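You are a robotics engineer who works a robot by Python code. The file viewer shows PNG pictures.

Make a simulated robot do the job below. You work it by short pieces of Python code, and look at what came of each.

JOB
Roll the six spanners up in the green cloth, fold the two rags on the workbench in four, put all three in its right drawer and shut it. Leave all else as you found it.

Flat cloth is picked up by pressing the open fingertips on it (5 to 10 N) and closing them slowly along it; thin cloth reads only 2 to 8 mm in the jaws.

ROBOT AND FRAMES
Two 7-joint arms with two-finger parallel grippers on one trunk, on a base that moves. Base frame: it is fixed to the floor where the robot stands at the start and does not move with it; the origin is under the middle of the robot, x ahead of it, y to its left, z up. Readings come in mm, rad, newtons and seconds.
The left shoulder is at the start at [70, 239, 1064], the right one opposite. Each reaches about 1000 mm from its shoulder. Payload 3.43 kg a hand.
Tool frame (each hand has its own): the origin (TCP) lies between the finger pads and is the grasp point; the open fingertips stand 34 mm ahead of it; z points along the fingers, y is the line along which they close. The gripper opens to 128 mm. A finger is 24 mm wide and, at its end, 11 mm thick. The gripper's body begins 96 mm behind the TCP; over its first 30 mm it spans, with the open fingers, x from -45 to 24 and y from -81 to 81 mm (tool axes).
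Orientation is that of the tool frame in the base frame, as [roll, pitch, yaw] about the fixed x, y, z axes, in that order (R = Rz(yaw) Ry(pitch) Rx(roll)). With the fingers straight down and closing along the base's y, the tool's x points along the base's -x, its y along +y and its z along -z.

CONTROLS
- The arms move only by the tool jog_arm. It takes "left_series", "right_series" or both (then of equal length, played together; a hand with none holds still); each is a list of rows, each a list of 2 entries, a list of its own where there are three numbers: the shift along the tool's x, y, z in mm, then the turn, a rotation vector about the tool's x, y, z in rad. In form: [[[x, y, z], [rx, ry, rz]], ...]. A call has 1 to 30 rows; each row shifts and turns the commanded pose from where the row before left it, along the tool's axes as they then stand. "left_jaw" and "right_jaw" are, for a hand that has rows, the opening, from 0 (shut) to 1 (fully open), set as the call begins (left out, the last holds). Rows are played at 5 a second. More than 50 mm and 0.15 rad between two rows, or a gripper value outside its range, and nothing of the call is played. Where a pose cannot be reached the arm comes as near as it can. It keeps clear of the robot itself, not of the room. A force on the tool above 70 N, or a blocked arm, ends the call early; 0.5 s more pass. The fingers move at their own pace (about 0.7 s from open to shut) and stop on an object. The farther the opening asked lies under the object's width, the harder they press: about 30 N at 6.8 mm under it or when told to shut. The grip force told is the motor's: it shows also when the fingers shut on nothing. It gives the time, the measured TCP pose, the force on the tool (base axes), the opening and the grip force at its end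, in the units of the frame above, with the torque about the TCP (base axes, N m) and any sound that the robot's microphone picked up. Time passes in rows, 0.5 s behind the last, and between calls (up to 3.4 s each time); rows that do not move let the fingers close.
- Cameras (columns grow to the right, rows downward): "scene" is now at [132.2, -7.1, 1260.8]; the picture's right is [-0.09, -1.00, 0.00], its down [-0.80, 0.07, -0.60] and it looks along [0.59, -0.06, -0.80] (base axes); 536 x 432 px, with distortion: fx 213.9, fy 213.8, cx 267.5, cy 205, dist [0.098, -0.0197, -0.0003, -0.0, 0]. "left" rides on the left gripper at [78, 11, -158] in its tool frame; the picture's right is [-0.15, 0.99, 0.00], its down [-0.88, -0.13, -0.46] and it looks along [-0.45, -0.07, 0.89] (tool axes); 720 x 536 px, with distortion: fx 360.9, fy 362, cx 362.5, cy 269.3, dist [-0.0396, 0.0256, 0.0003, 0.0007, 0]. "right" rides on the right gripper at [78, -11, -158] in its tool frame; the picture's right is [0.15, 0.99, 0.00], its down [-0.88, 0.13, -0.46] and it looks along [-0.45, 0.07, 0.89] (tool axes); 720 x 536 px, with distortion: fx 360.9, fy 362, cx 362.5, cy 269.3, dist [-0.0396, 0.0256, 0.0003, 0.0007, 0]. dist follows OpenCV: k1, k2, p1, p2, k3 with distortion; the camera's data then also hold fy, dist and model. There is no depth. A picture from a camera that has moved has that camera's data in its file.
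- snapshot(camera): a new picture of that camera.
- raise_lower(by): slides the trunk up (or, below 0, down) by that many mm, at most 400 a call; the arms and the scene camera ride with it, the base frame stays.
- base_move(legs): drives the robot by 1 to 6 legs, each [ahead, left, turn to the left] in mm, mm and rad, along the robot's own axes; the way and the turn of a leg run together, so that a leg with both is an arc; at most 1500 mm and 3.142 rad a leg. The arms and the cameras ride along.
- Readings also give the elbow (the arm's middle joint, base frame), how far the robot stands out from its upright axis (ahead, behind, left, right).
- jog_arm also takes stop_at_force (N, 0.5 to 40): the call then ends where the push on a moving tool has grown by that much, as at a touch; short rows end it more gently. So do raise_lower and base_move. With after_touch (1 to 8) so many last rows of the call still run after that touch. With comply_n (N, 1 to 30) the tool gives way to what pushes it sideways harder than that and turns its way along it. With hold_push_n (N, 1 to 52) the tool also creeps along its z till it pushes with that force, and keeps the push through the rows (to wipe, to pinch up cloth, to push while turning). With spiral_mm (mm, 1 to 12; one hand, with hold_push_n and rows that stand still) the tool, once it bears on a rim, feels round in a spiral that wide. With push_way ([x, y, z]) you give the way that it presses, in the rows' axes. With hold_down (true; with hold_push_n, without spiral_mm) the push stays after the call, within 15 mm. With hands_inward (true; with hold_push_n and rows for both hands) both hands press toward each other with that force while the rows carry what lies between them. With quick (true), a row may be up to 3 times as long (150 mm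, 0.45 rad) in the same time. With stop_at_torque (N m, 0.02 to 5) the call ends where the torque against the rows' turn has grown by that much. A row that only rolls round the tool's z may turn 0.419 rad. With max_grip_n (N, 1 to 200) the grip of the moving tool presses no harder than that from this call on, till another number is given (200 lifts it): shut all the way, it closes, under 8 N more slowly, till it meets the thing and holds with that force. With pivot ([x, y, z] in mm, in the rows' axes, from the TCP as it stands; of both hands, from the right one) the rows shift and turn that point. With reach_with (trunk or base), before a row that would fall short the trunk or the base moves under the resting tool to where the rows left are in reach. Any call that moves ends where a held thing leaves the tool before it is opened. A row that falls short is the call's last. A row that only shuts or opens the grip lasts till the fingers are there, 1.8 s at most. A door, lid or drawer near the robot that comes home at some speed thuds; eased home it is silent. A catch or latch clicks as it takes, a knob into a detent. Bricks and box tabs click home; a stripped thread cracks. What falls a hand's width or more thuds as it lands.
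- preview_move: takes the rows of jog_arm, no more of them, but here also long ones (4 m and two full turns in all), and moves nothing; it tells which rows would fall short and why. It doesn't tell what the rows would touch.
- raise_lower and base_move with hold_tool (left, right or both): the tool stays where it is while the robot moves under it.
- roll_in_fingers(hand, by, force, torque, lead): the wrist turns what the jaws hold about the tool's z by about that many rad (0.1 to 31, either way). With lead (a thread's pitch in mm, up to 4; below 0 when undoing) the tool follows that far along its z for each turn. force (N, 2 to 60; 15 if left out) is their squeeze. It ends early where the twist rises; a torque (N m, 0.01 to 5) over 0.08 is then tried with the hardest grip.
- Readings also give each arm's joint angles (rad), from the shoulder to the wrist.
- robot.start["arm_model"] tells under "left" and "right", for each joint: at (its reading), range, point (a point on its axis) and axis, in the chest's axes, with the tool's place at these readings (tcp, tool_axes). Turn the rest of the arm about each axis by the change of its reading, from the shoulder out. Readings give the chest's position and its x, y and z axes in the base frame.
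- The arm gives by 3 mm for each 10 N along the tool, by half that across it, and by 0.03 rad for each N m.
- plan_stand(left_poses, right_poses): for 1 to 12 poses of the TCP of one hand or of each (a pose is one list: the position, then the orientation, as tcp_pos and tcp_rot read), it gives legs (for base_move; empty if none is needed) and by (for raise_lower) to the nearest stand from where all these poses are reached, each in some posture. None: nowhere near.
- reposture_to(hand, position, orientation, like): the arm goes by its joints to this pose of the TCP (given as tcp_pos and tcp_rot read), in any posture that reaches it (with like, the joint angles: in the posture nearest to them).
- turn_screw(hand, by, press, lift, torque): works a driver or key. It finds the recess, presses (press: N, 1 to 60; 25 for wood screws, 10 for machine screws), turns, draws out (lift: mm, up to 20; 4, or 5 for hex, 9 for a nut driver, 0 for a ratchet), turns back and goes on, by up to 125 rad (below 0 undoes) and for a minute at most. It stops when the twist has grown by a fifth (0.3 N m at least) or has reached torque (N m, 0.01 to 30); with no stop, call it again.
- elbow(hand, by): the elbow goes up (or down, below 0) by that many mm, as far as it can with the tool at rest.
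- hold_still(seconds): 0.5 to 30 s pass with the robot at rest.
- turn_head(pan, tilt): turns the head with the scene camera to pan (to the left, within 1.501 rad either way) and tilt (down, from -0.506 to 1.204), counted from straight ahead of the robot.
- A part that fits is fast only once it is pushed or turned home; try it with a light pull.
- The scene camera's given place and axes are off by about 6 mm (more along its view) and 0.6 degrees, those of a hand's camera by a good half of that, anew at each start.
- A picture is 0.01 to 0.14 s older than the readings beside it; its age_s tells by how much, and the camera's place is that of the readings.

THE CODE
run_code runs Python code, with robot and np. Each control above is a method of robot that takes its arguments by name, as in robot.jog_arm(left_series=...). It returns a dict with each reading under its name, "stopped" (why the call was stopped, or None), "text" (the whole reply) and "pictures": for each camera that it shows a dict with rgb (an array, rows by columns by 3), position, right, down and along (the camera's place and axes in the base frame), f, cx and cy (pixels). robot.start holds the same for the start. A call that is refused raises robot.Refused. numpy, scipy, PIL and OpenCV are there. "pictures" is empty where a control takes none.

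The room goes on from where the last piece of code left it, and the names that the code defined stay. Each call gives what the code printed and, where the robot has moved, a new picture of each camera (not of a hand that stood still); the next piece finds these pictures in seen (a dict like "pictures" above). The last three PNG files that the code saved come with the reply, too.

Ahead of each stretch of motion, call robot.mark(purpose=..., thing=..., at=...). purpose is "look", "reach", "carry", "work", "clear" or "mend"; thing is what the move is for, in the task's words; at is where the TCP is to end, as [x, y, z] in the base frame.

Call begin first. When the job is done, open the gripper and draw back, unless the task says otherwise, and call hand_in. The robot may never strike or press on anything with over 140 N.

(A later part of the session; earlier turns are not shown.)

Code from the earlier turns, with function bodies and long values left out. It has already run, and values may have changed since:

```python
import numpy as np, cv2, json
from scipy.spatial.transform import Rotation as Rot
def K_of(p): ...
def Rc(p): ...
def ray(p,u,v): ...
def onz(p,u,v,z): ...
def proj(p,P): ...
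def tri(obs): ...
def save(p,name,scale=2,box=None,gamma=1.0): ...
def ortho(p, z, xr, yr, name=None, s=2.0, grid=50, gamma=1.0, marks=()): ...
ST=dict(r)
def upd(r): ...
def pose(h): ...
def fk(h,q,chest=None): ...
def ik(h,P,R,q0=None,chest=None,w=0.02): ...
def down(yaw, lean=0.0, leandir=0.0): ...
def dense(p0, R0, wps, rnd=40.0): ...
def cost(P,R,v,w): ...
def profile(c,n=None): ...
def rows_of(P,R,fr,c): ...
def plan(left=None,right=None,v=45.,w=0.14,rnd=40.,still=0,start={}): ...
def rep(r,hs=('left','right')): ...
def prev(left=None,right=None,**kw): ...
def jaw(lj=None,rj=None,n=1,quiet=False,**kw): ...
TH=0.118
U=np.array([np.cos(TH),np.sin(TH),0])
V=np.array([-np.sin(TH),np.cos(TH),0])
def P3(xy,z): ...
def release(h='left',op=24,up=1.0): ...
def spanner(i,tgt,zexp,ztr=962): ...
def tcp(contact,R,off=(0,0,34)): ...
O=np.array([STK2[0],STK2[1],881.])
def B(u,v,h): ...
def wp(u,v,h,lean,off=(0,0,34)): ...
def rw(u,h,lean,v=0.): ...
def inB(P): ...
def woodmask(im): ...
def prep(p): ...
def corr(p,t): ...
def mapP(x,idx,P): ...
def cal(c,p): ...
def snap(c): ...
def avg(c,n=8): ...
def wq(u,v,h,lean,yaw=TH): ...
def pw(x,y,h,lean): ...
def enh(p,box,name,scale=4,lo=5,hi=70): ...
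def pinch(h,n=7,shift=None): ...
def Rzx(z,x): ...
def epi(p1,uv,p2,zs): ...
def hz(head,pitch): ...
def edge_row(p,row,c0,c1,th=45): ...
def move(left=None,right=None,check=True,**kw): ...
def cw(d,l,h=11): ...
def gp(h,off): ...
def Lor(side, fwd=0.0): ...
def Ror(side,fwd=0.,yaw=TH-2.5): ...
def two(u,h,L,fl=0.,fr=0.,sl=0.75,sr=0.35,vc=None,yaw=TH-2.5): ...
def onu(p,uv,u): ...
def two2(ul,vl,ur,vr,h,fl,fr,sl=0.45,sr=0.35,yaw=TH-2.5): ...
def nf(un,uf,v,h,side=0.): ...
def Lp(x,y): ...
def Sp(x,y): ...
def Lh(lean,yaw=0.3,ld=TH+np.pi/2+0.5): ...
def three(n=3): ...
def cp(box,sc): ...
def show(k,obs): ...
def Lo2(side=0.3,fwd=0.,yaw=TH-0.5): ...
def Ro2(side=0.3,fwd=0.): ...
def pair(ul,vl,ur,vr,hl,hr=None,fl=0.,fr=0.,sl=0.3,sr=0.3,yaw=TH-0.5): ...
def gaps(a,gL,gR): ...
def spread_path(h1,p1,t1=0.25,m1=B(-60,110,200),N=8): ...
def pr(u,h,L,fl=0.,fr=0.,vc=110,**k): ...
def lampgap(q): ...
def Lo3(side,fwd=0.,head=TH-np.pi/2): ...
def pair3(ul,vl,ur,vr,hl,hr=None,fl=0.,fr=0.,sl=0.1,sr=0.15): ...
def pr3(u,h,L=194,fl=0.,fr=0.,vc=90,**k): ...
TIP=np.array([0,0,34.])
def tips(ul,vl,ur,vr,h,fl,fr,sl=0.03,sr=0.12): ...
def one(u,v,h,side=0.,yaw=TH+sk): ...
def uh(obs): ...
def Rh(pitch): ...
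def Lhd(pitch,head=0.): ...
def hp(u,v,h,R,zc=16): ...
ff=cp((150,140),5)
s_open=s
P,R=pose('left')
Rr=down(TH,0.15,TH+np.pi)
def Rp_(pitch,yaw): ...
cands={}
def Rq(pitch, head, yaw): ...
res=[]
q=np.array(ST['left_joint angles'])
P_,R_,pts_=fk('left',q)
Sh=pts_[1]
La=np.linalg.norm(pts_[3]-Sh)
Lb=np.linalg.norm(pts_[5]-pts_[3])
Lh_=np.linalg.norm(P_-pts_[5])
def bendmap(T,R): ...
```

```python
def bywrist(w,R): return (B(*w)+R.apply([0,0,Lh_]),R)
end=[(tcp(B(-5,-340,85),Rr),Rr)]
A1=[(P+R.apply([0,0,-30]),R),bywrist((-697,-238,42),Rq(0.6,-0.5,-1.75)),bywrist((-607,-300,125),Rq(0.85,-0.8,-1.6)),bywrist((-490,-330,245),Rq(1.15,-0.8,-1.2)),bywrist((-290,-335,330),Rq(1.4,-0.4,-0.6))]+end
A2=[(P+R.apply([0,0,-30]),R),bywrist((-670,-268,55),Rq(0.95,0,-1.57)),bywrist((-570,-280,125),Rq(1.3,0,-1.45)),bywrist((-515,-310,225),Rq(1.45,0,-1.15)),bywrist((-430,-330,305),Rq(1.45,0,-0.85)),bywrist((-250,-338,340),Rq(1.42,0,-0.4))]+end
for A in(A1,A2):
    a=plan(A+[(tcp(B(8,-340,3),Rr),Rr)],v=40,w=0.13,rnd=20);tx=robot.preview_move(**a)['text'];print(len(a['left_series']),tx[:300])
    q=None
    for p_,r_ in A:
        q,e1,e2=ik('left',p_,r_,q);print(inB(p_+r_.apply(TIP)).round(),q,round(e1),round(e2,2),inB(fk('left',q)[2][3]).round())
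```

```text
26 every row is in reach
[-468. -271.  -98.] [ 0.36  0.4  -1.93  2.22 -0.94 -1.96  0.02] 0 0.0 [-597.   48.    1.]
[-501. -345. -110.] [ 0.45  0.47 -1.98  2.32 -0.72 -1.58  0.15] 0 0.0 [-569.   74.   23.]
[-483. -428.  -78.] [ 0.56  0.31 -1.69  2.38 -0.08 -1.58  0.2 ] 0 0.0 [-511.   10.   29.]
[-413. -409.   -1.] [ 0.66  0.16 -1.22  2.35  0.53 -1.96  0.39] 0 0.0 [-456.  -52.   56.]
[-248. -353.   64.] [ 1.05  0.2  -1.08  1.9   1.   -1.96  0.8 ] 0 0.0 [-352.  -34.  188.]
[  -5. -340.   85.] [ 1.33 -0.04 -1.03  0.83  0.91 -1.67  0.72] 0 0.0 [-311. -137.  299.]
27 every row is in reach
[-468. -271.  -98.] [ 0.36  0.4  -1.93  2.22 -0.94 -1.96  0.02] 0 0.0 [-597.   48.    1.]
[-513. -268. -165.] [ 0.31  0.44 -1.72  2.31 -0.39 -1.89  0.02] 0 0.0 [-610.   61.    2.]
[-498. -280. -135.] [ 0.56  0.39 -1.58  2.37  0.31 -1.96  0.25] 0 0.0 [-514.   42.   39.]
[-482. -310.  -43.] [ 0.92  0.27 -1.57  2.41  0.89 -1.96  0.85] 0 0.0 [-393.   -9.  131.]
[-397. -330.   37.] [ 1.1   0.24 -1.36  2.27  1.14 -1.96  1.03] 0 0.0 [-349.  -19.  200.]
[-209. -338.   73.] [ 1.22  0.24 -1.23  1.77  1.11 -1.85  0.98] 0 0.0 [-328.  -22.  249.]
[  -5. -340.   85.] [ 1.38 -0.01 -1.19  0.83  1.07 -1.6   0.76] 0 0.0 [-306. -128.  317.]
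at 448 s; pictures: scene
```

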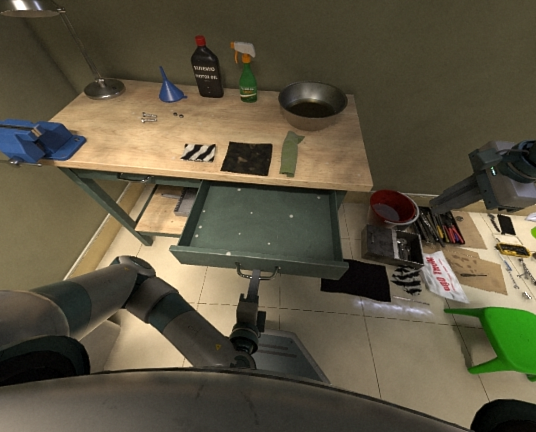

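```python
def hand_pts(op):
    o=[]
    for sgn in(-1,1):
        for z,th in[(34,11),(20,11),(0,13),(-30,17),(-60,19),(-96,21)]:
            for x in(-12,12):
                for y in(op/2,op/2+th): o.append((x,sgn*y,z))
    for x in(-45,24):
        for y in(-81,-40,0,40,81):
            for z in(-96,-126,-160): o.append((x,y,z))
    o+= [(60,-10,-140),(100,-10,-140),(100,35,-140),(60,35,-140),(105,10,-180)]
    return np.array(o,float)
def boxd(p,lo,hi): return np.linalg.norm(np.maximum(0,np.maximum(np.array(lo)-p,p-np.array(hi))),axis=-1)
def clear(h,rows,op,pull=343.5):
    p,r_=pose(h);HP=hand_pts(op);o=[]
    for x in rows:
      for k in range(3):
        p=p+r_.apply(np.array(x[0])/3);r_=r_*Rot.from_rotvec(np.array(x[1])/3)
        W=p+r_.apply(HP)-O;Q=np.c_[W@U,W@V,W[:,2]]
        d=[boxd(Q,(-122-pull,-337,-110),(-78-pull,-197,-97)).min(),boxd(Q,(-78-pull,-537,-166),(-59-pull,2,-46)).min(),boxd(Q,(-132,-640,-40),(500,700,-1)).min(),
           boxd(Q,(-59-pull,-14,-160),(0,-6,-50)).min(),boxd(Q,(-59-pull,-532,-160),(0,-524,-50)).min()]
        o.append(d)
    return np.array(o).reshape(-1,3,5).min(1).round()
A2=[(P+R.apply([0,0,-36]),R),bywrist((-690,-268,55),Rq(0.9,0,-1.57)),bywrist((-590,-285,125),Rq(1.3,0,-1.45)),bywrist((-535,-330,225),Rq(1.45,0,-1.15)),bywrist((-440,-338,305),Rq(1.45,0,-0.85)),bywrist((-250,-340,340),Rq(1.42,0,-0.4))]+end
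a=plan(A2,v=40,w=0.13,rnd=20);tx=robot.preview_move(**a)['text'];print(len(a['left_series']),tx[:300])
print(clear('left',a['left_series'],26).T)
```

```text
26 left hand would fall short: row 10, 11, 12, 13, 14, 15, 16, 17, 18, 19, 20, 21, 22, 23, 24, 25, 26 (row 10: the arm would meet the robot's body; short by 25.0 mm and 0.087 rad; another posture of the arm reaches the last pose; with reach_with the robot looks for a place from which the rows are in re
[[  0.   5.   9.  15.  28.  41.  41.  36.  27.  21.  28.  54.  79. 100. 122. 138. 155. 180. 209. 241. 274. 308. 343. 379. 413. 437.]
 [ 13.  29.  47.  59.  70.  78.  77.  74.  70.  62.  54.  40.  39.  54.  73.  86. 101. 127. 159. 194. 229. 265. 302. 340. 375. 392.]
 [306. 321. 340. 354. 368. 379. 374. 353. 334. 320. 310. 296. 281. 266. 236. 202. 168. 138. 111.  92.  82.  78.  79.  81.  83.  85.]
 [246. 250. 253. 256. 259. 254. 247. 241. 241. 250. 274. 296. 300. 301. 305. 308. 309. 310. 312. 313. 314. 314. 315. 315. 316. 316.]
 [243. 246. 250. 255. 257. 249. 239. 230. 224. 224. 213. 199. 188. 184. 185. 189. 193. 197. 202. 206. 210. 213. 215. 218. 220. 221.]]
at 448 s; pictures: scene
```

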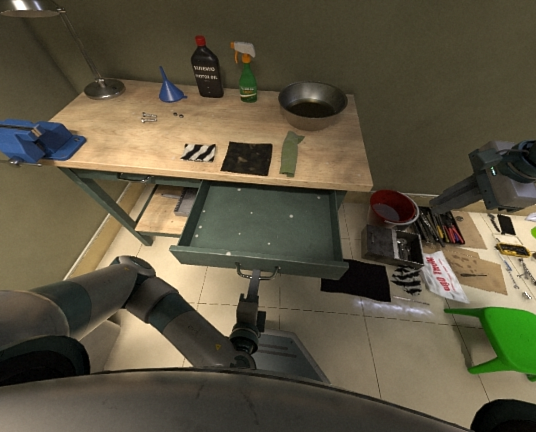

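```python
rng=np.random.default_rng(0)
def mk(d=0):
    j=lambda w:np.array(w)+rng.uniform(-d,d,3)
    return [(P+R.apply([0,0,-33]),R),bywrist(j((-690,-236,45)),Rq(0.68,-0.5,-1.72)),bywrist(j((-590,-280,125)),Rq(1.0,-0.9,-1.55)),bywrist(j((-490,-325,250)),Rq(1.2,-0.9,-1.2)),bywrist(j((-290,-335,335)),Rq(1.4,-0.4,-0.6))]+end
for k in range(6):
    a=plan(mk(12),v=40,w=0.13,rnd=20);print(robot.preview_move(**a)['text'][:150])
A1=mk(0);a=plan(A1,v=40,w=0.13,rnd=20);tx=robot.preview_move(**a)['text'];print(len(a['left_series']),tx[:300])
print(clear('left',a['left_series'],26).T[:3])
for p_,r_ in A1: print(inB(p_+r_.apply(TIP)).round(),bendmap(p_,r_))
```

```text
every row is in reach
every row is in reach
every row is in reach
every row is in reach
every row is in reach
every row is in reach
25 every row is in reach
[[  0.   5.   6.   9.  13.  18.  18.  21.  30.  39.  51.  70.  92. 111. 125. 146. 174. 205. 237. 269. 303. 338. 375. 409. 433.]
 [ 13.  28.  42.  50.  57.  62.  61.  58.  55.  41.  18.  14.  30.  47.  62.  87. 119. 154. 189. 224. 260. 298. 336. 370. 388.]
 [306. 320. 334. 343. 351. 357. 356. 353. 340. 322. 303. 284. 256. 222. 189. 159. 133. 110.  87.  76.  74.  74.  77.  79.  81.]]
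[-470. -271.  -97.] d=406 1.36(-11) 1.61(-13) 1.85(-3) 2.07(18) 2.24(49) 2.34(86) 2.34(127) 2.24(168)
[-506. -337. -125.] d=371 1.10(-1) 1.28(3) 1.46(20) 1.63(46) 1.77(79) 1.88(117) 1.94(156) 1.95(193)
[-499. -394. -102.] d=349 1.50(-14) 1.48(24) 1.44(77) 1.40(139) 1.35(205) 1.30(268) 1.26(324) 1.22(367)
[-429. -402.   -2.] d=359 1.80(96) 1.60(176) 1.39(265) 1.18(356) 0.96(439) 0.76(509) 0.59(558) 0.51(582)
[-248. -353.   69.] d=504 1.72(254) 1.49(337) 1.24(421) 0.99(500) 0.74(565) 0.50(611) 0.33(634) 0.33(632)
[  -5. -340.   85.] d=727 1.52(328) 1.42(364) 1.31(400) 1.21(433) 1.12(459) 1.06(478) 1.02(486) 1.02(484)
at 448 s; pictures: scene
```

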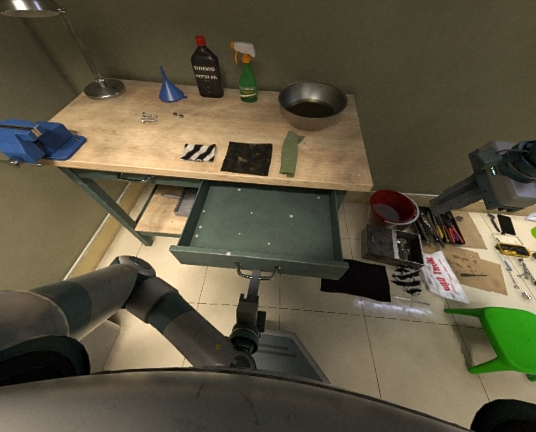

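```python
A1=[(P+R.apply([0,0,-34]),R),bywrist((-692,-236,45),Rq(0.68,-0.5,-1.72)),bywrist((-594,-282,127),Rq(1.0,-0.9,-1.55)),bywrist((-497,-335,268),Rq(1.2,-0.9,-1.2)),bywrist((-290,-338,338),Rq(1.4,-0.4,-0.6))]+end
a=plan(A1,v=40,w=0.13,rnd=20);tx=robot.preview_move(**a)['text'];print(len(a['left_series']),tx[:300]);cl=clear('left',a['left_series'],27);print(cl.T[:2])
if 'every row' in tx:
    robot.mark(purpose='clear',thing='right drawer handle',at=A1[0][0].round().tolist())
    jaw(lj=27,n=1,quiet=True)
    robot.mark(purpose='reach',thing='spanner roll',at=tcp(B(8,-340,3),Rr).round().tolist())
    r=upd(robot.jog_arm(**a));rep(r,['left']);print(inB(np.array(r['left_elbow'])))
    s,l,rr=three(4);save(l,'l.png',2,None,gamma=0.75)
```

```text
25 every row is in reach
[[  0.   5.   7.  10.  14.  20.  21.  24.  34.  44.  59.  83. 108. 127. 138. 154. 177. 206. 236. 268. 302. 338. 374. 409. 433.]
 [ 13.  28.  43.  51.  58.  64.  63.  61.  58.  43.  25.  25.  44.  63.  73.  92. 120. 153. 187. 222. 259. 297. 336. 370. 388.]]
t=454.2 stopped=None
 left pos [582.8, -104.9, 998.5] rot [-3.141, 0.145, -3.019] F [0.3, 0.7, 0.7] open 27.5 grip 0.1 q [1.4, 0.02, -1.24, 0.87, 1.12, -1.6, 0.8] left joints allow a turn about the tool's z of: [3.84, -2.269]
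[-304.35 -113.9   321.  ]
at 454 s; pictures: scene, left, l.png
```

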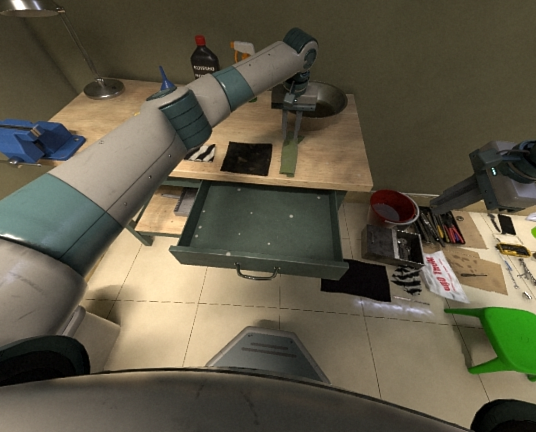

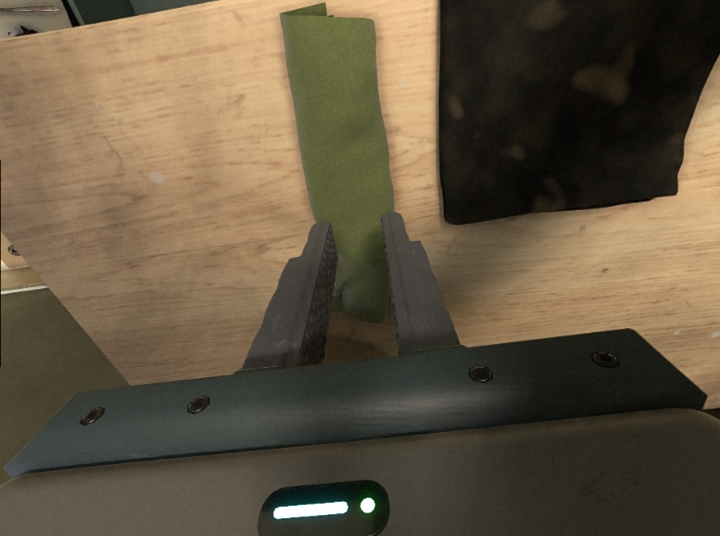

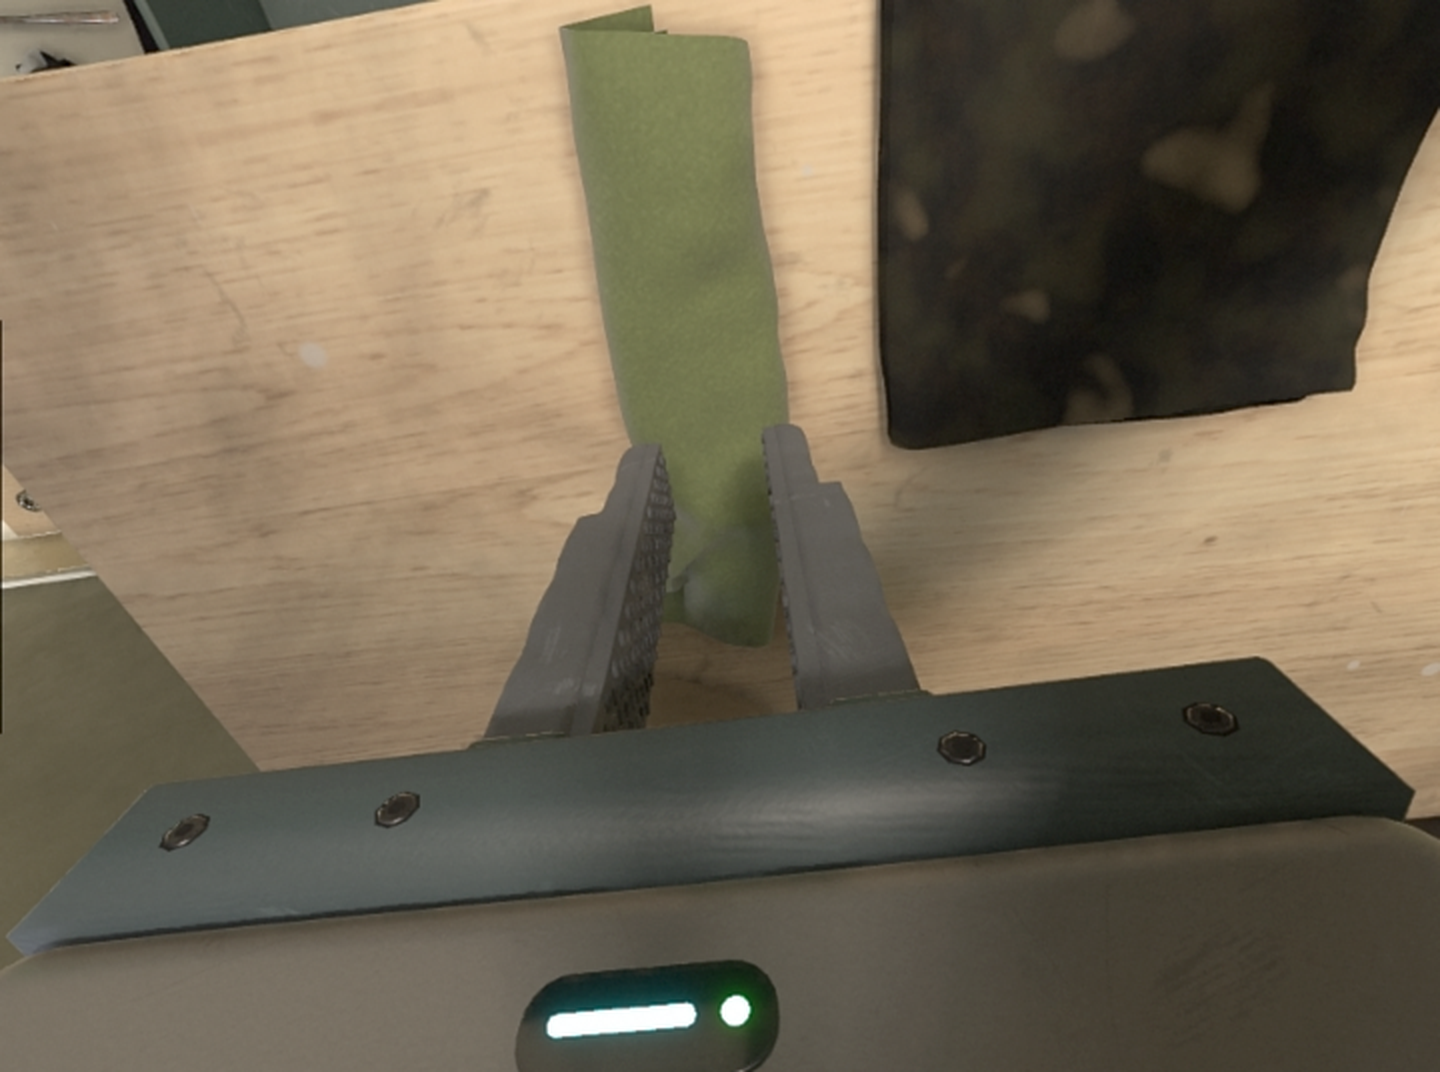

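```python
for uv in[(280,14),(374,20),(300,150),(388,150),(314,215),(394,205),(380,322)]:
    print(uv,inB(onz(l,*uv,891)).round())
print('dark crease',[inB(onz(l,*uv,888)).round() for uv in[(440,10),(440,150),(446,220),(677,194)]])
print('edge',inB(onz(l,100,24,880)).round())
Tg=tcp(B(12,-341,2.8),Rr)
robot.mark(purpose='reach',thing='spanner roll',at=Tg.round().tolist())
r=move(left=[(Tg+[0,0,42],Rr),(Tg+[0,0,28],Rr)],lj=72,v=18)
l=avg('left',3);save(l,'l.png',3,(220,60,520,360),gamma=0.75)
```

```text
(280, 14) [-118. -364.   10.]
(374, 20) [-107. -311.   10.]
(300, 150) [ -39. -371.   10.]
(388, 150) [ -30. -310.   10.]
(314, 215) [  11. -372.   10.]
(394, 205) [  12. -310.   10.]
(380, 322) [ 132. -334.   10.]
dark crease [array([-107., -272.,    7.]), array([ -24., -273.,    7.]), array([  33., -269.,    7.]), array([ 36., -88.,   7.])]
edge [-128. -475.   -1.]
t=456.3 stopped=None
 left pos [600.6, -106.8, 944.8] rot [-3.14, 0.152, -3.018] F [0.5, 0.8, -0.1] open 71.9 grip 0.1 q [1.35, -0.05, -1.25, 0.7, 1.08, -1.48, 0.71] left joints allow a turn about the tool's z of: [3.665, -2.443]
at 456 s; pictures: scene, left, l.png
```

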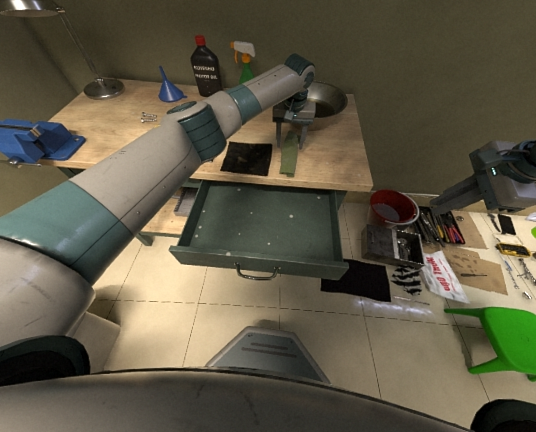

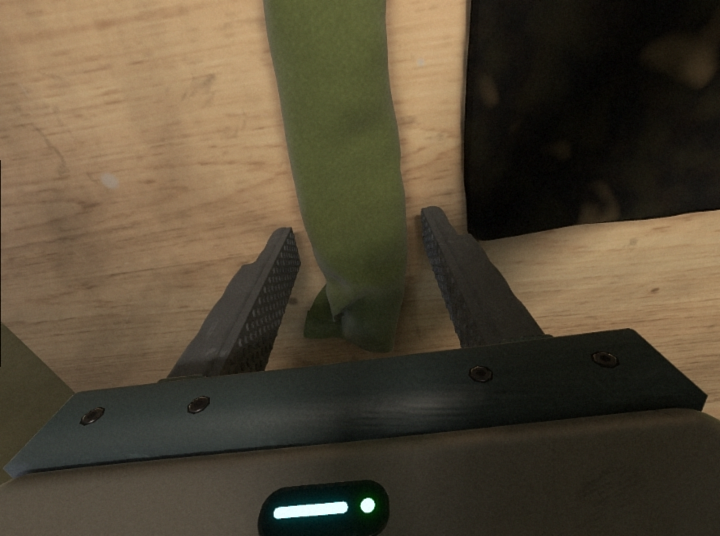

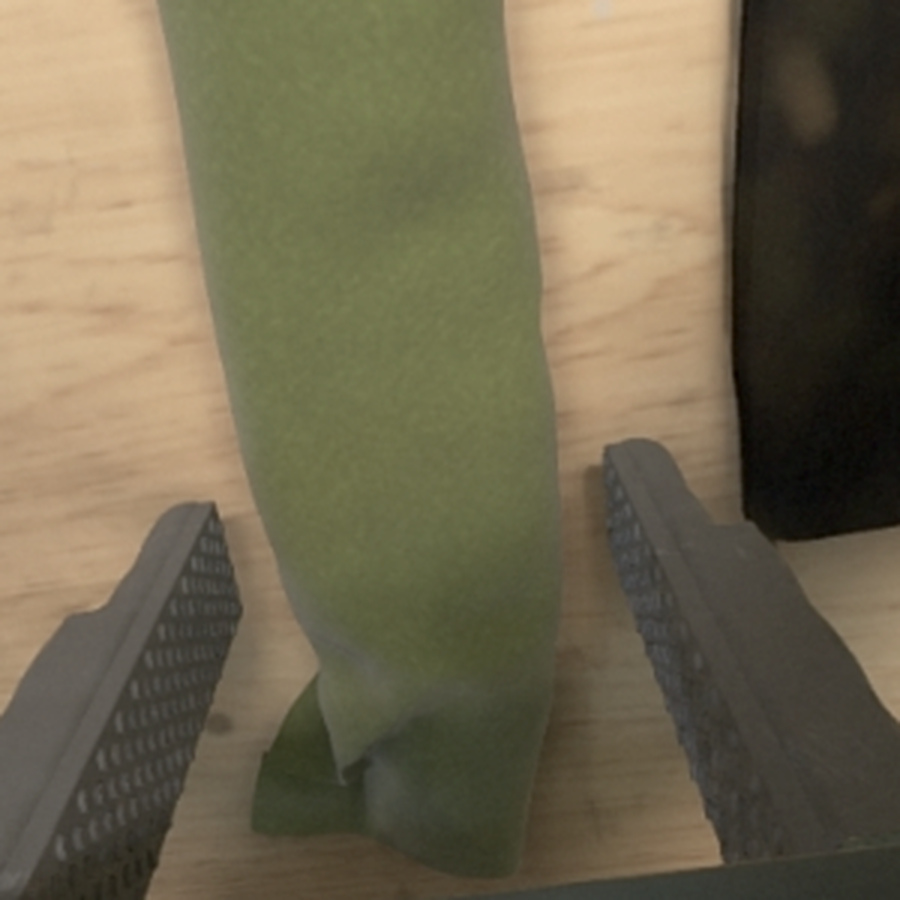

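```python
r=move(left=[(Tg+[0,0,-0.7],Rr)],v=12,still=2);F0=np.array(r['left_mean force'])
r=jaw(lj=0,n=5,max_grip_n=25)
l0=avg('left',2)
robot.mark(purpose='carry',thing='spanner roll',at=tcp(B(-268,-450,-150),Rr).round().tolist())
r=move(left=[(Tg+[0,0,70],Rr)],v=14,still=3);print(np.array(r['left_mean force'])-F0,r['left_torque'])
s,l,rr=three(4)
save(l0,'l0.png',2,(200,0,560,400),gamma=0.7)
enh(s,(255,110,335,190),'s.png',11,15,210)
```

```text
t=457.8 stopped=None
 left pos [601.1, -107.0, 917.2] rot [-3.14, 0.15, -3.026] F [0.0, 0.2, 0.1] open 71.9 grip 0.0 q [1.32, -0.07, -1.25, 0.65, 1.06, -1.44, 0.68] left_mean force: [-0.18, 0.2, 0.09] right_mean force: [0.72, 0.69, -0.47] left joints allow a turn about the tool's z of: [3.665, -2.443]
t=460.3 stopped=None
 left pos [601.2, -106.8, 918.0] rot [3.142, 0.147, -3.026] F [-1.1, -0.1, 1.4] open 25.5 grip 23.4 q [1.32, -0.08, -1.25, 0.63, 1.06, -1.44, 0.67] left_mean force: [0.06, 0.35, 1.15] right_mean force: [0.73, 0.71, -0.48] left joints allow a turn about the tool's z of: [3.665, -2.443]
t=462.4 stopped=None
 left pos [600.9, -107.0, 986.4] rot [3.142, 0.148, -3.026] F [0.4, 0.2, -2.2] open 25.5 grip 22.5 q [1.4, -0.04, -1.24, 0.72, 1.11, -1.54, 0.72] left_mean force: [0.0, 0.22, -2.29] right_mean force: [0.59, 0.68, -0.39] left joints allow a turn about the tool's z of: [3.665, -2.443]
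[ 0.18  0.02 -2.38] [-0.12, 0.02, -0.04]
at 463 s; pictures: scene, left, l0.png, s.png
```

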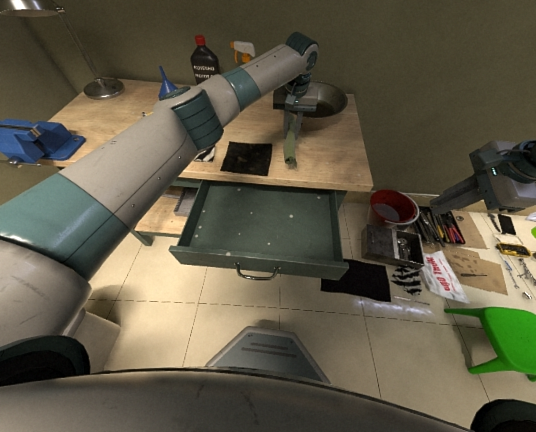

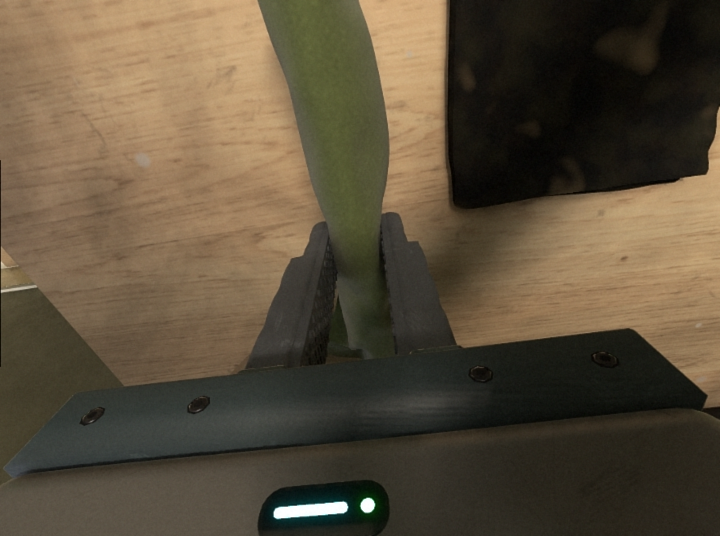

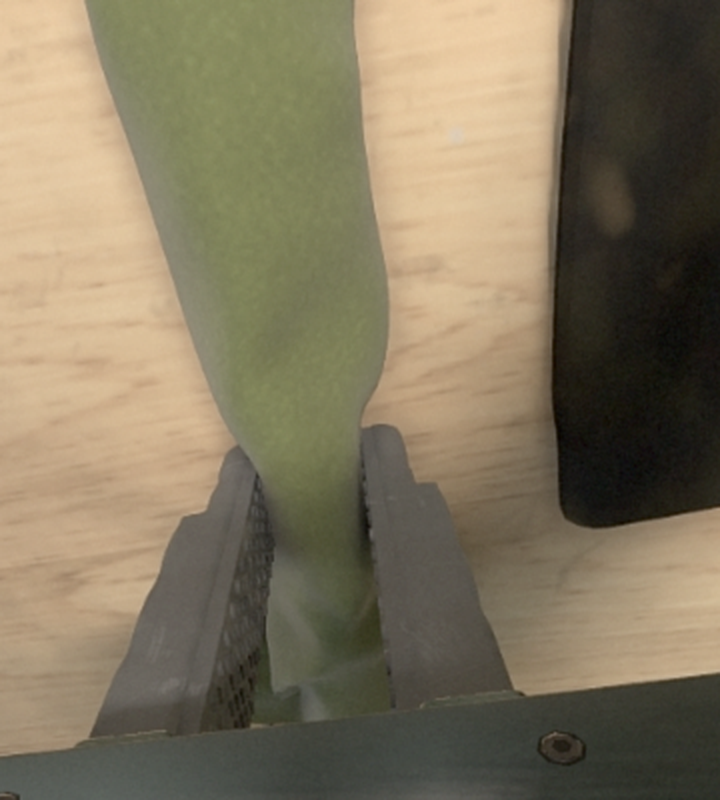

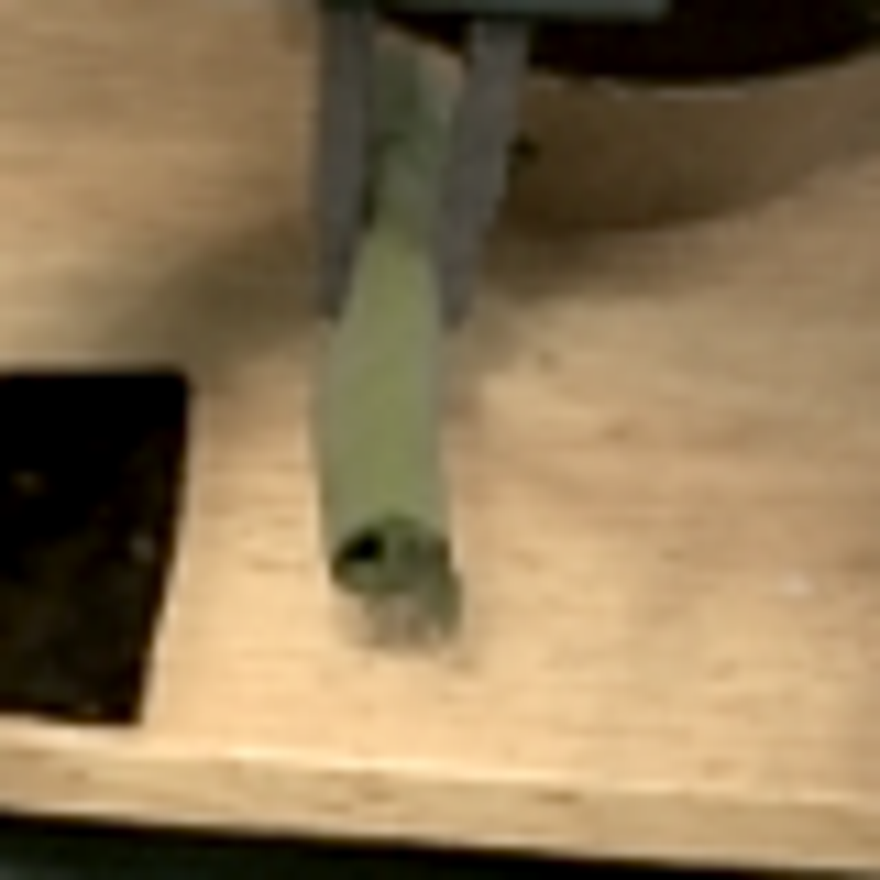

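```python
def rl(u,v,h,tilt=0.):
    R=Rot.from_rotvec(-U*tilt)*Rr;return (tcp(B(u,v,h),R),R)
seq=[rl(-200,-372,72),rl(-262,-385,55),rl(-262,-388,0)]
prev(seq+[rl(-262,-388,-85),rl(-250,-455,-152,0.15)])
r=move(left=seq,v=25,rnd=35,still=3);print(np.array(r['left_mean force'])-F0,inB(np.array(r['left_elbow'])))
upd(robot.hold_still(seconds=1.0))
s,l,rr=three(3)
enh(s,(250,150,370,290),'s.png',7,10,200)
```

```text
every row is in reach
t=470.6 stopped=None
 left pos [334.4, -185.9, 914.1] rot [-3.14, 0.154, -3.018] F [0.3, 0.7, -2.0] open 25.3 grip 22.3 q [1.22, 0.17, -1.48, 1.82, 1.08, -1.69, 1.6] left_mean force: [0.37, 0.43, -1.83] right_mean force: [0.59, 0.78, -0.22] left joints allow a turn about the tool's z of: [4.712, -1.571]
[ 0.55  0.23 -1.92] [-325.85  -48.92  241.  ]
at 472 s; pictures: scene, left, s.png
```

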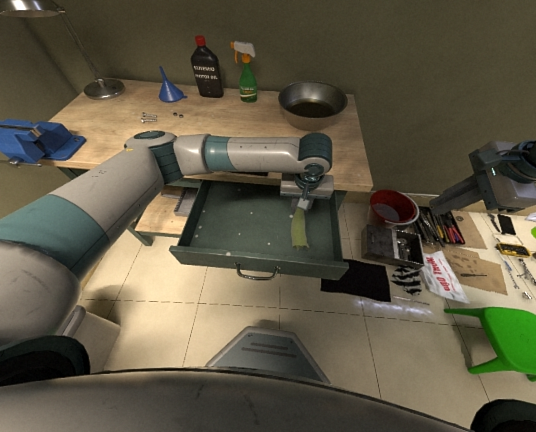

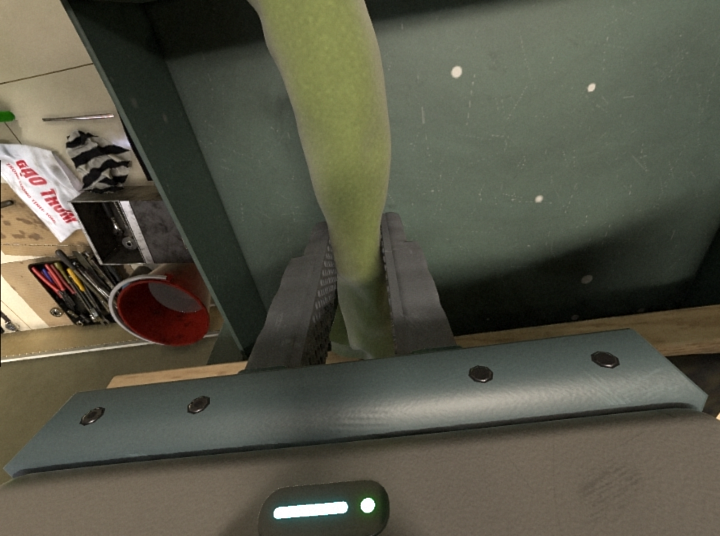

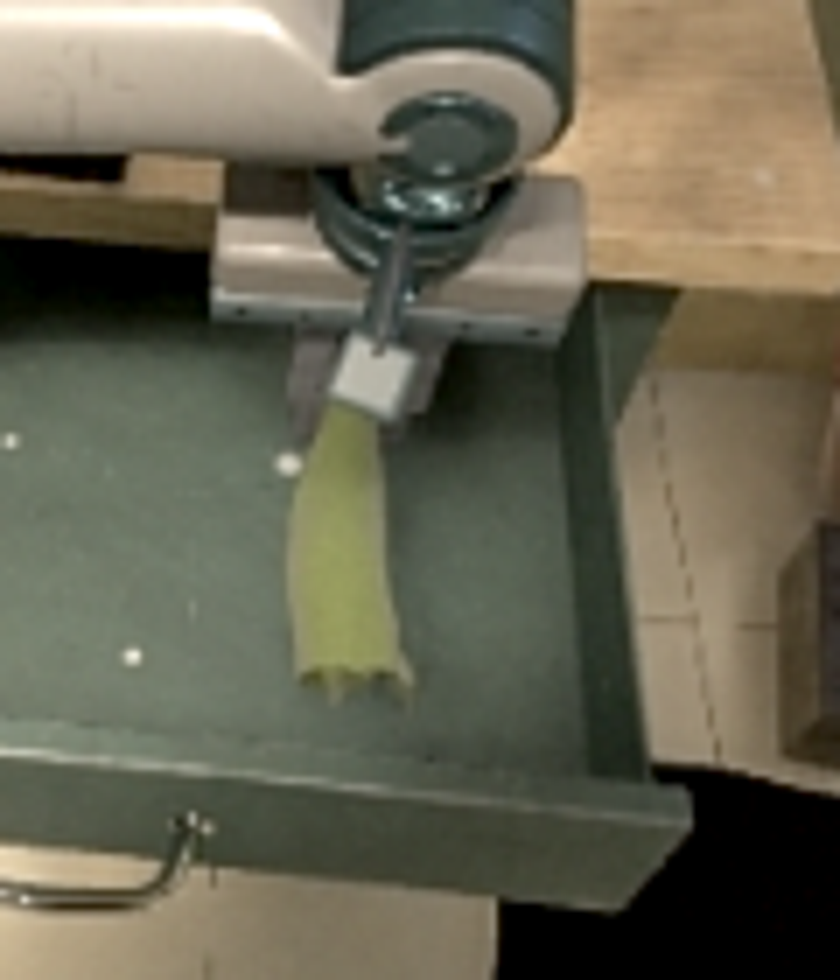

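```python
for a_,b_ in[((456.5,72),(706,381)),((591,87),(507,365))]:
    X,e=tri([(l,*a_),(s_open,*ff(*b_))]);print(inB(X).round(1),np.round(e,1))
seq=[rl(-262,-386,-85),rl(-255,-415,-120,0.05),rl(-250,-452,-140,0.12)]
a=plan(seq,v=16,w=0.08,rnd=15);print(clear('left',a['left_series'],25).T[1:])
r=move(left=seq,v=16,w=0.08,rnd=15,still=2);print(np.array(r['left_mean force'])-F0)
s,l,rr=three(3)
enh(s,(260,170,370,290),'s.png',8,10,200)
```

```text
[-357.3 -356.4  106.6] [0.4 0.4]
[-309.9 -250.5   -0.7] [22. 22.]
[[134. 131. 129. 127. 124. 123. 113. 101.  90.  80.  73.  67.  64.]
 [118. 118. 118. 118. 118. 120. 112. 106. 101.  97.  95.  94.  93.]
 [338. 332. 325. 318. 312. 308. 307. 308. 313. 319. 327. 335. 341.]
 [120. 117. 114. 113. 114. 112.  99.  86.  74.  63.  54.  47.  45.]]
t=478.3 stopped=None
 left pos [352.6, -243.7, 774.4] rot [-3.023, 0.152, -3.005] F [-0.3, 0.9, -1.6] open 25.3 grip 21.9 q [1.03, 0.08, -1.56, 1.53, 0.88, -1.38, 1.48] left_mean force: [0.05, 0.47, -1.82] right_mean force: [0.67, 0.9, -0.33] left joints allow a turn about the tool's z of: [4.887, -2.094]
[ 0.23  0.27 -1.91]
at 479 s; pictures: scene, left, s.png
```

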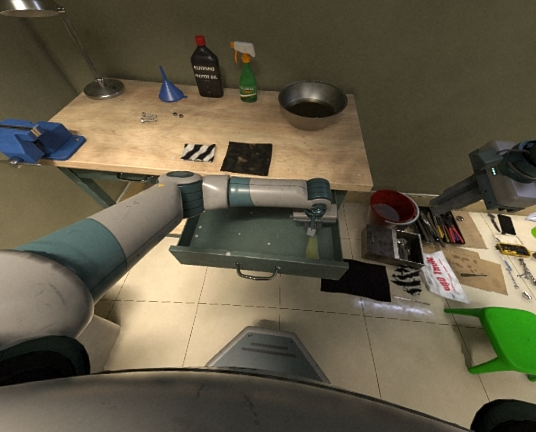

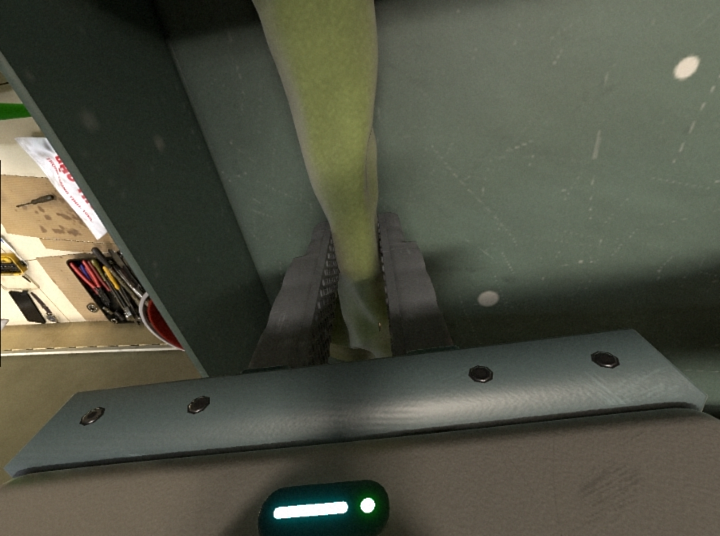

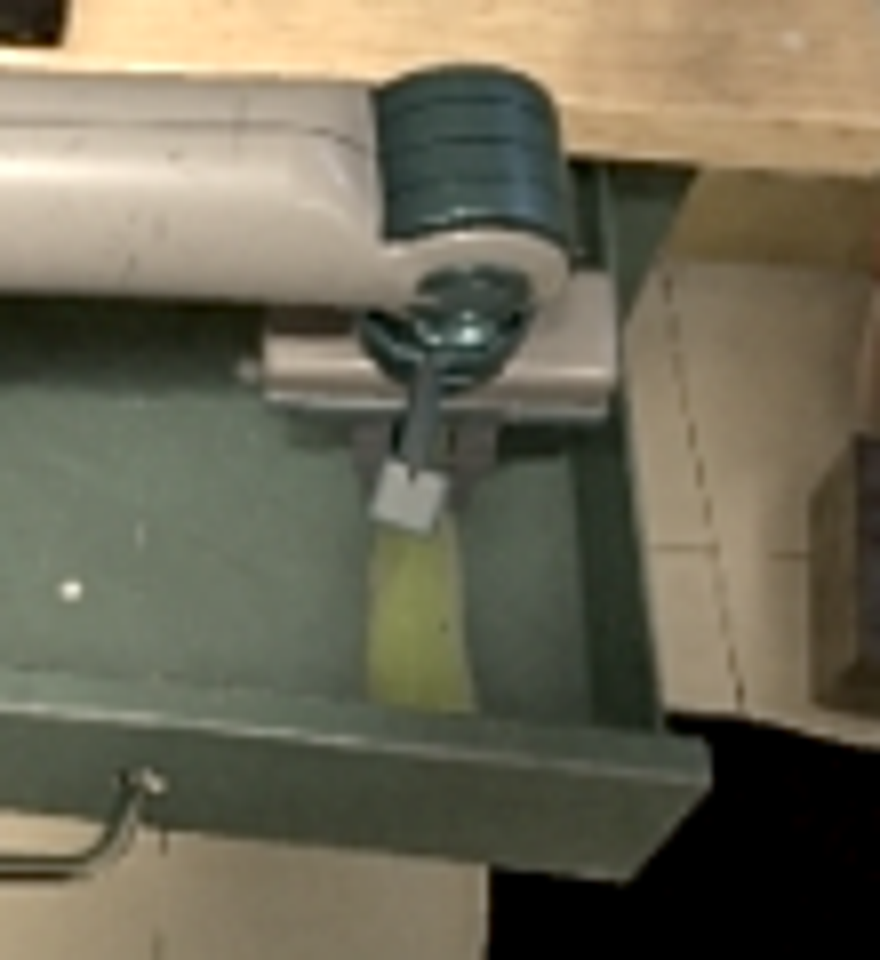

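```python
r=move(left=[rl(-250,-462,-160,0.12)],v=5,stop_at_force=4)
P,R=pose('left');print(inB(P+R.apply(TIP)),r['text'][:200])
s,l,rr=three(2)
```

```text
t=483.2 stopped=stopped in row 3 (left hand): the force on the tool changed by as much as was asked; the commanded pose now lies on the row's line, as far along as the tool got
 left pos [353.4, -244.4, 775.0] rot [-3.026, 0.148, -3.014] F [0.3, 0.0, -0.8] open 14.7 grip 21.1 q [1.03, 0.08, -1.56, 1.52, 0.89, -1.39, 1.47] left joints allow a turn about the tool's z of: [4.887, -2.094] stopped in row 3 (left hand): the force on the tool changed by as much as was asked; the commanded pose now lies on the row's line, as far along as the tool got
[-249.98 -452.32 -139.4 ] time_s: 483.2
left_tcp_pos: [353.4, -244.4, 775.0]
left_tcp_rot: [-3.026, 0.148, -3.014]
left_wrist_force: [0.3, 0.0, -0.8]
left_torque: [-0.05, 0.06, -0.02]
left_opening: 14.7
left_grip_force: 21.1
l
at 483 s; pictures: scene, left
```

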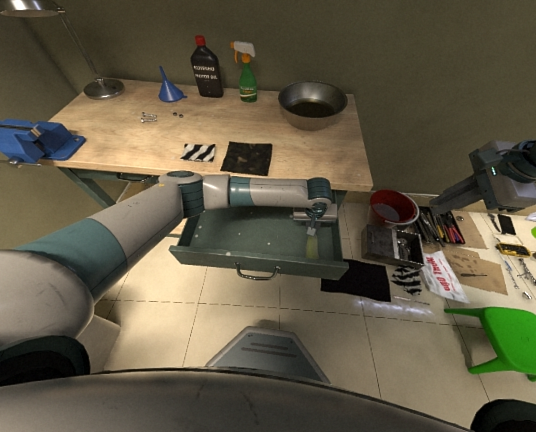

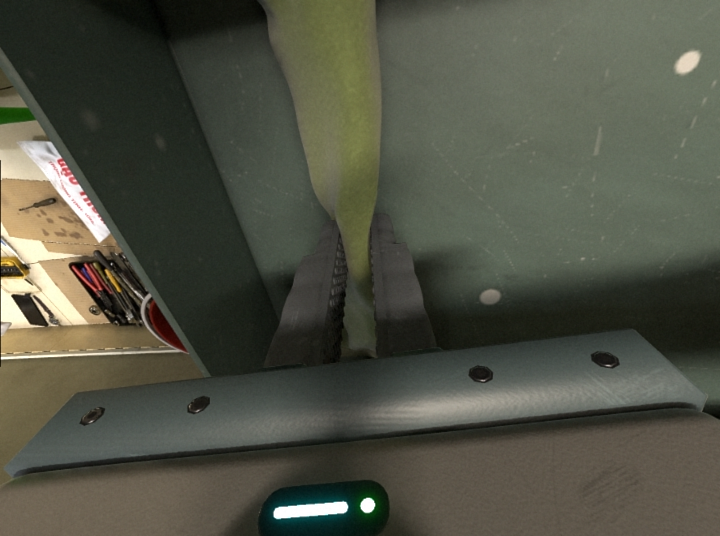

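```python
for a_,b_ in[((687,62),(706,381)),((490,297),(843,288))]:
    X,e=tri([(l,*a_),(s_open,*ff(*b_))]);print(inB(X).round(1),np.round(e,1),[inB(onz(l,*a_,z)).round() for z in(725,735)],[inB(onz(s_open,*ff(*b_),z)).round() for z in(725,735)])
r=upd(robot.hold_still(seconds=0.5));print(r['left_mean force'])
l=avg('left',6);enh(l,(220,0,480,380),'l.png',3,10,170)
```

```text
[-325.2 -375.6    9.7] [30.1 30.1] [array([-316., -295., -156.]), array([-318., -301., -146.])] [array([-185., -371., -156.]), array([-192., -371., -146.])]
[-317.7 -422.3   66.2] [48.7 48.7] [array([-186., -371., -156.]), array([-195., -374., -146.])] [array([ -78., -483., -156.]), array([ -86., -480., -146.])]
[0.48, 0.04, -0.4]
at 484 s; pictures: scene, l.png
```

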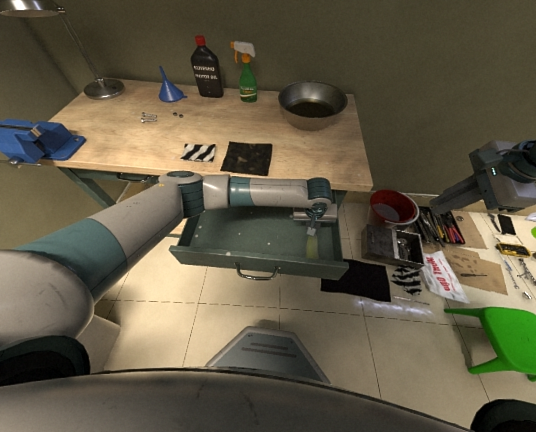

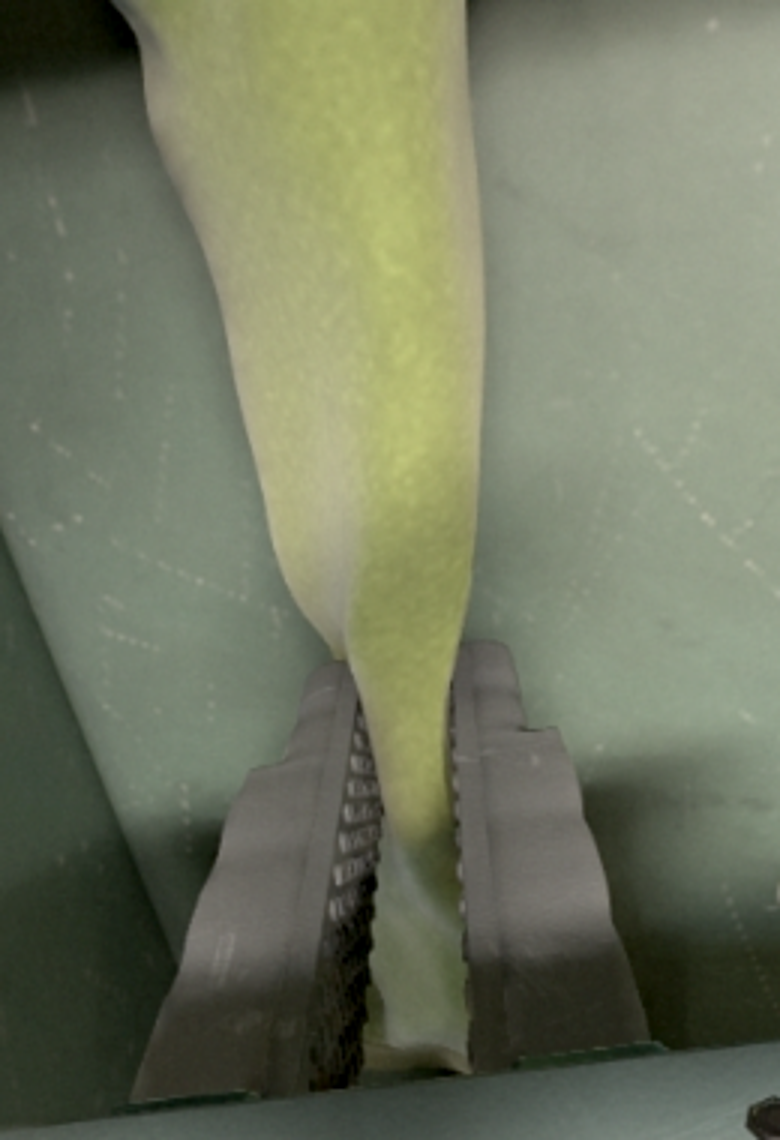

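```python
r=move(left=[rl(-250,-455,-150,0.12)],v=3,stop_at_force=3.5)
P,R=pose('left');print(inB(P+R.apply(TIP)))
l=avg('left',4);enh(l,(220,0,480,380),'l.png',3,10,170)
```

```text
t=484.9 stopped=stopped in row 3 (left hand): the force on the tool changed by as much as was asked; the commanded pose now lies on the row's line, as far along as the tool got
 left pos [352.9, -244.3, 775.0] rot [-3.025, 0.148, -3.012] F [0.1, 0.5, -1.6] open 14.7 grip 21.9 q [1.03, 0.08, -1.56, 1.52, 0.89, -1.39, 1.48] left joints allow a turn about the tool's z of: [4.887, -2.094] stopped in row 3 (left hand): the force on the tool changed by as much as was asked; the commanded pose now lies on the row's line, as far along as the tool got
[-250.45 -452.18 -139.4 ]
at 485 s; pictures: scene, l.png
```

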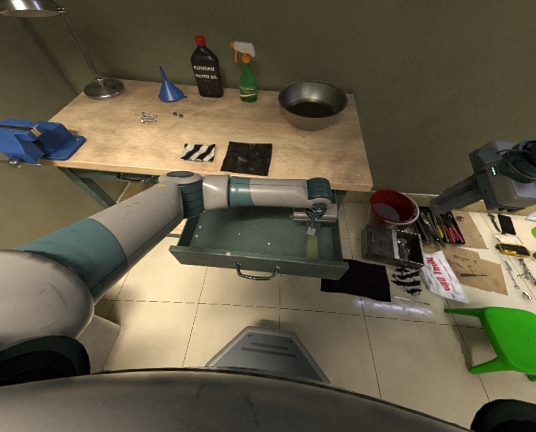

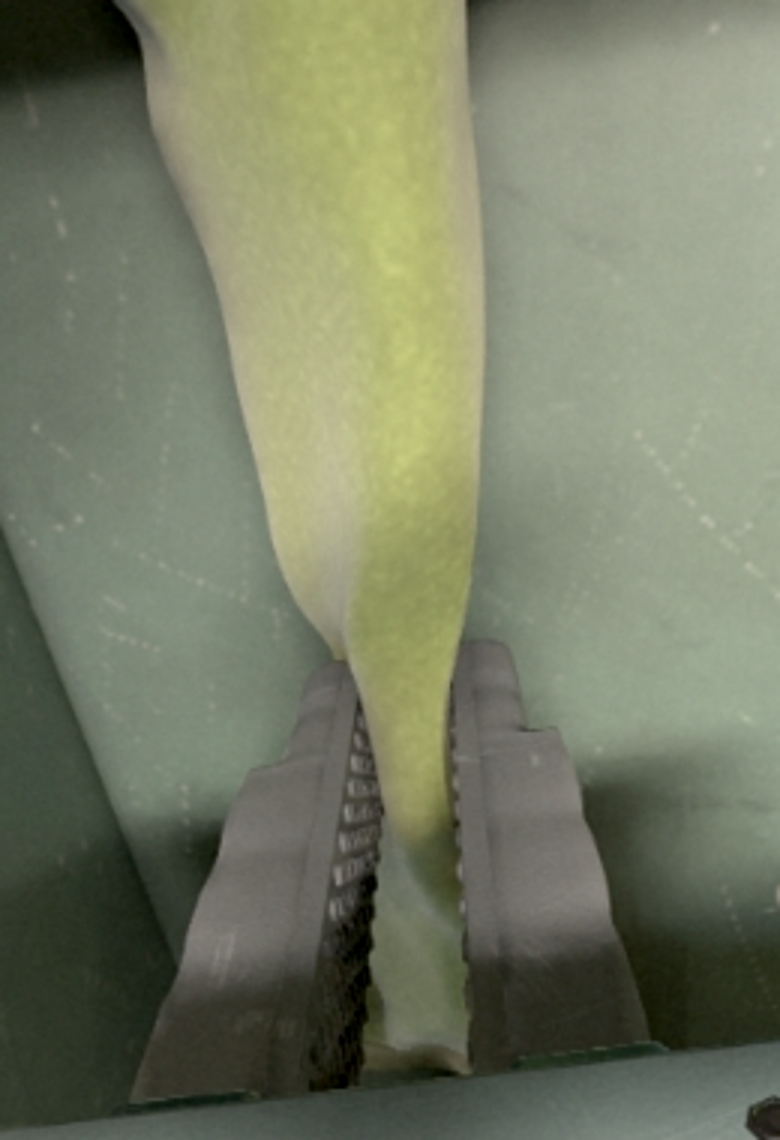

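```python
robot.mark(purpose='clear',thing='spanner roll',at=rl(-250,-430,-40,0.1)[0].round().tolist())
r=jaw(lj=30,n=2,quiet=True)
r=move(left=[rl(-250,-446,-120,0.14),rl(-250,-436,-90,0.14),rl(-245,-400,-10,0.05)],v=14,rnd=15,still=2);print(np.array(r['left_mean force'])-F0)
s,l,rr=three(4)
enh(l,(100,0,520,380),'l.png',3,10,170)
enh(s,(260,170,370,290),'s.png',8,10,200)
```

```text
t=488.3 stopped=None
 left pos [352.3, -194.3, 903.7] rot [-3.091, 0.148, -3.014] F [0.4, 0.3, -0.3] open 29.7 grip 0.1 q [1.19, 0.17, -1.45, 1.75, 1.06, -1.63, 1.53] left_mean force: [0.08, 0.52, 0.19] right_mean force: [0.4, 0.67, -0.27] left joints allow a turn about the tool's z of: [4.712, -1.745]
[0.26 0.32 0.1 ]
at 488 s; pictures: scene, left, l.png, s.png
```

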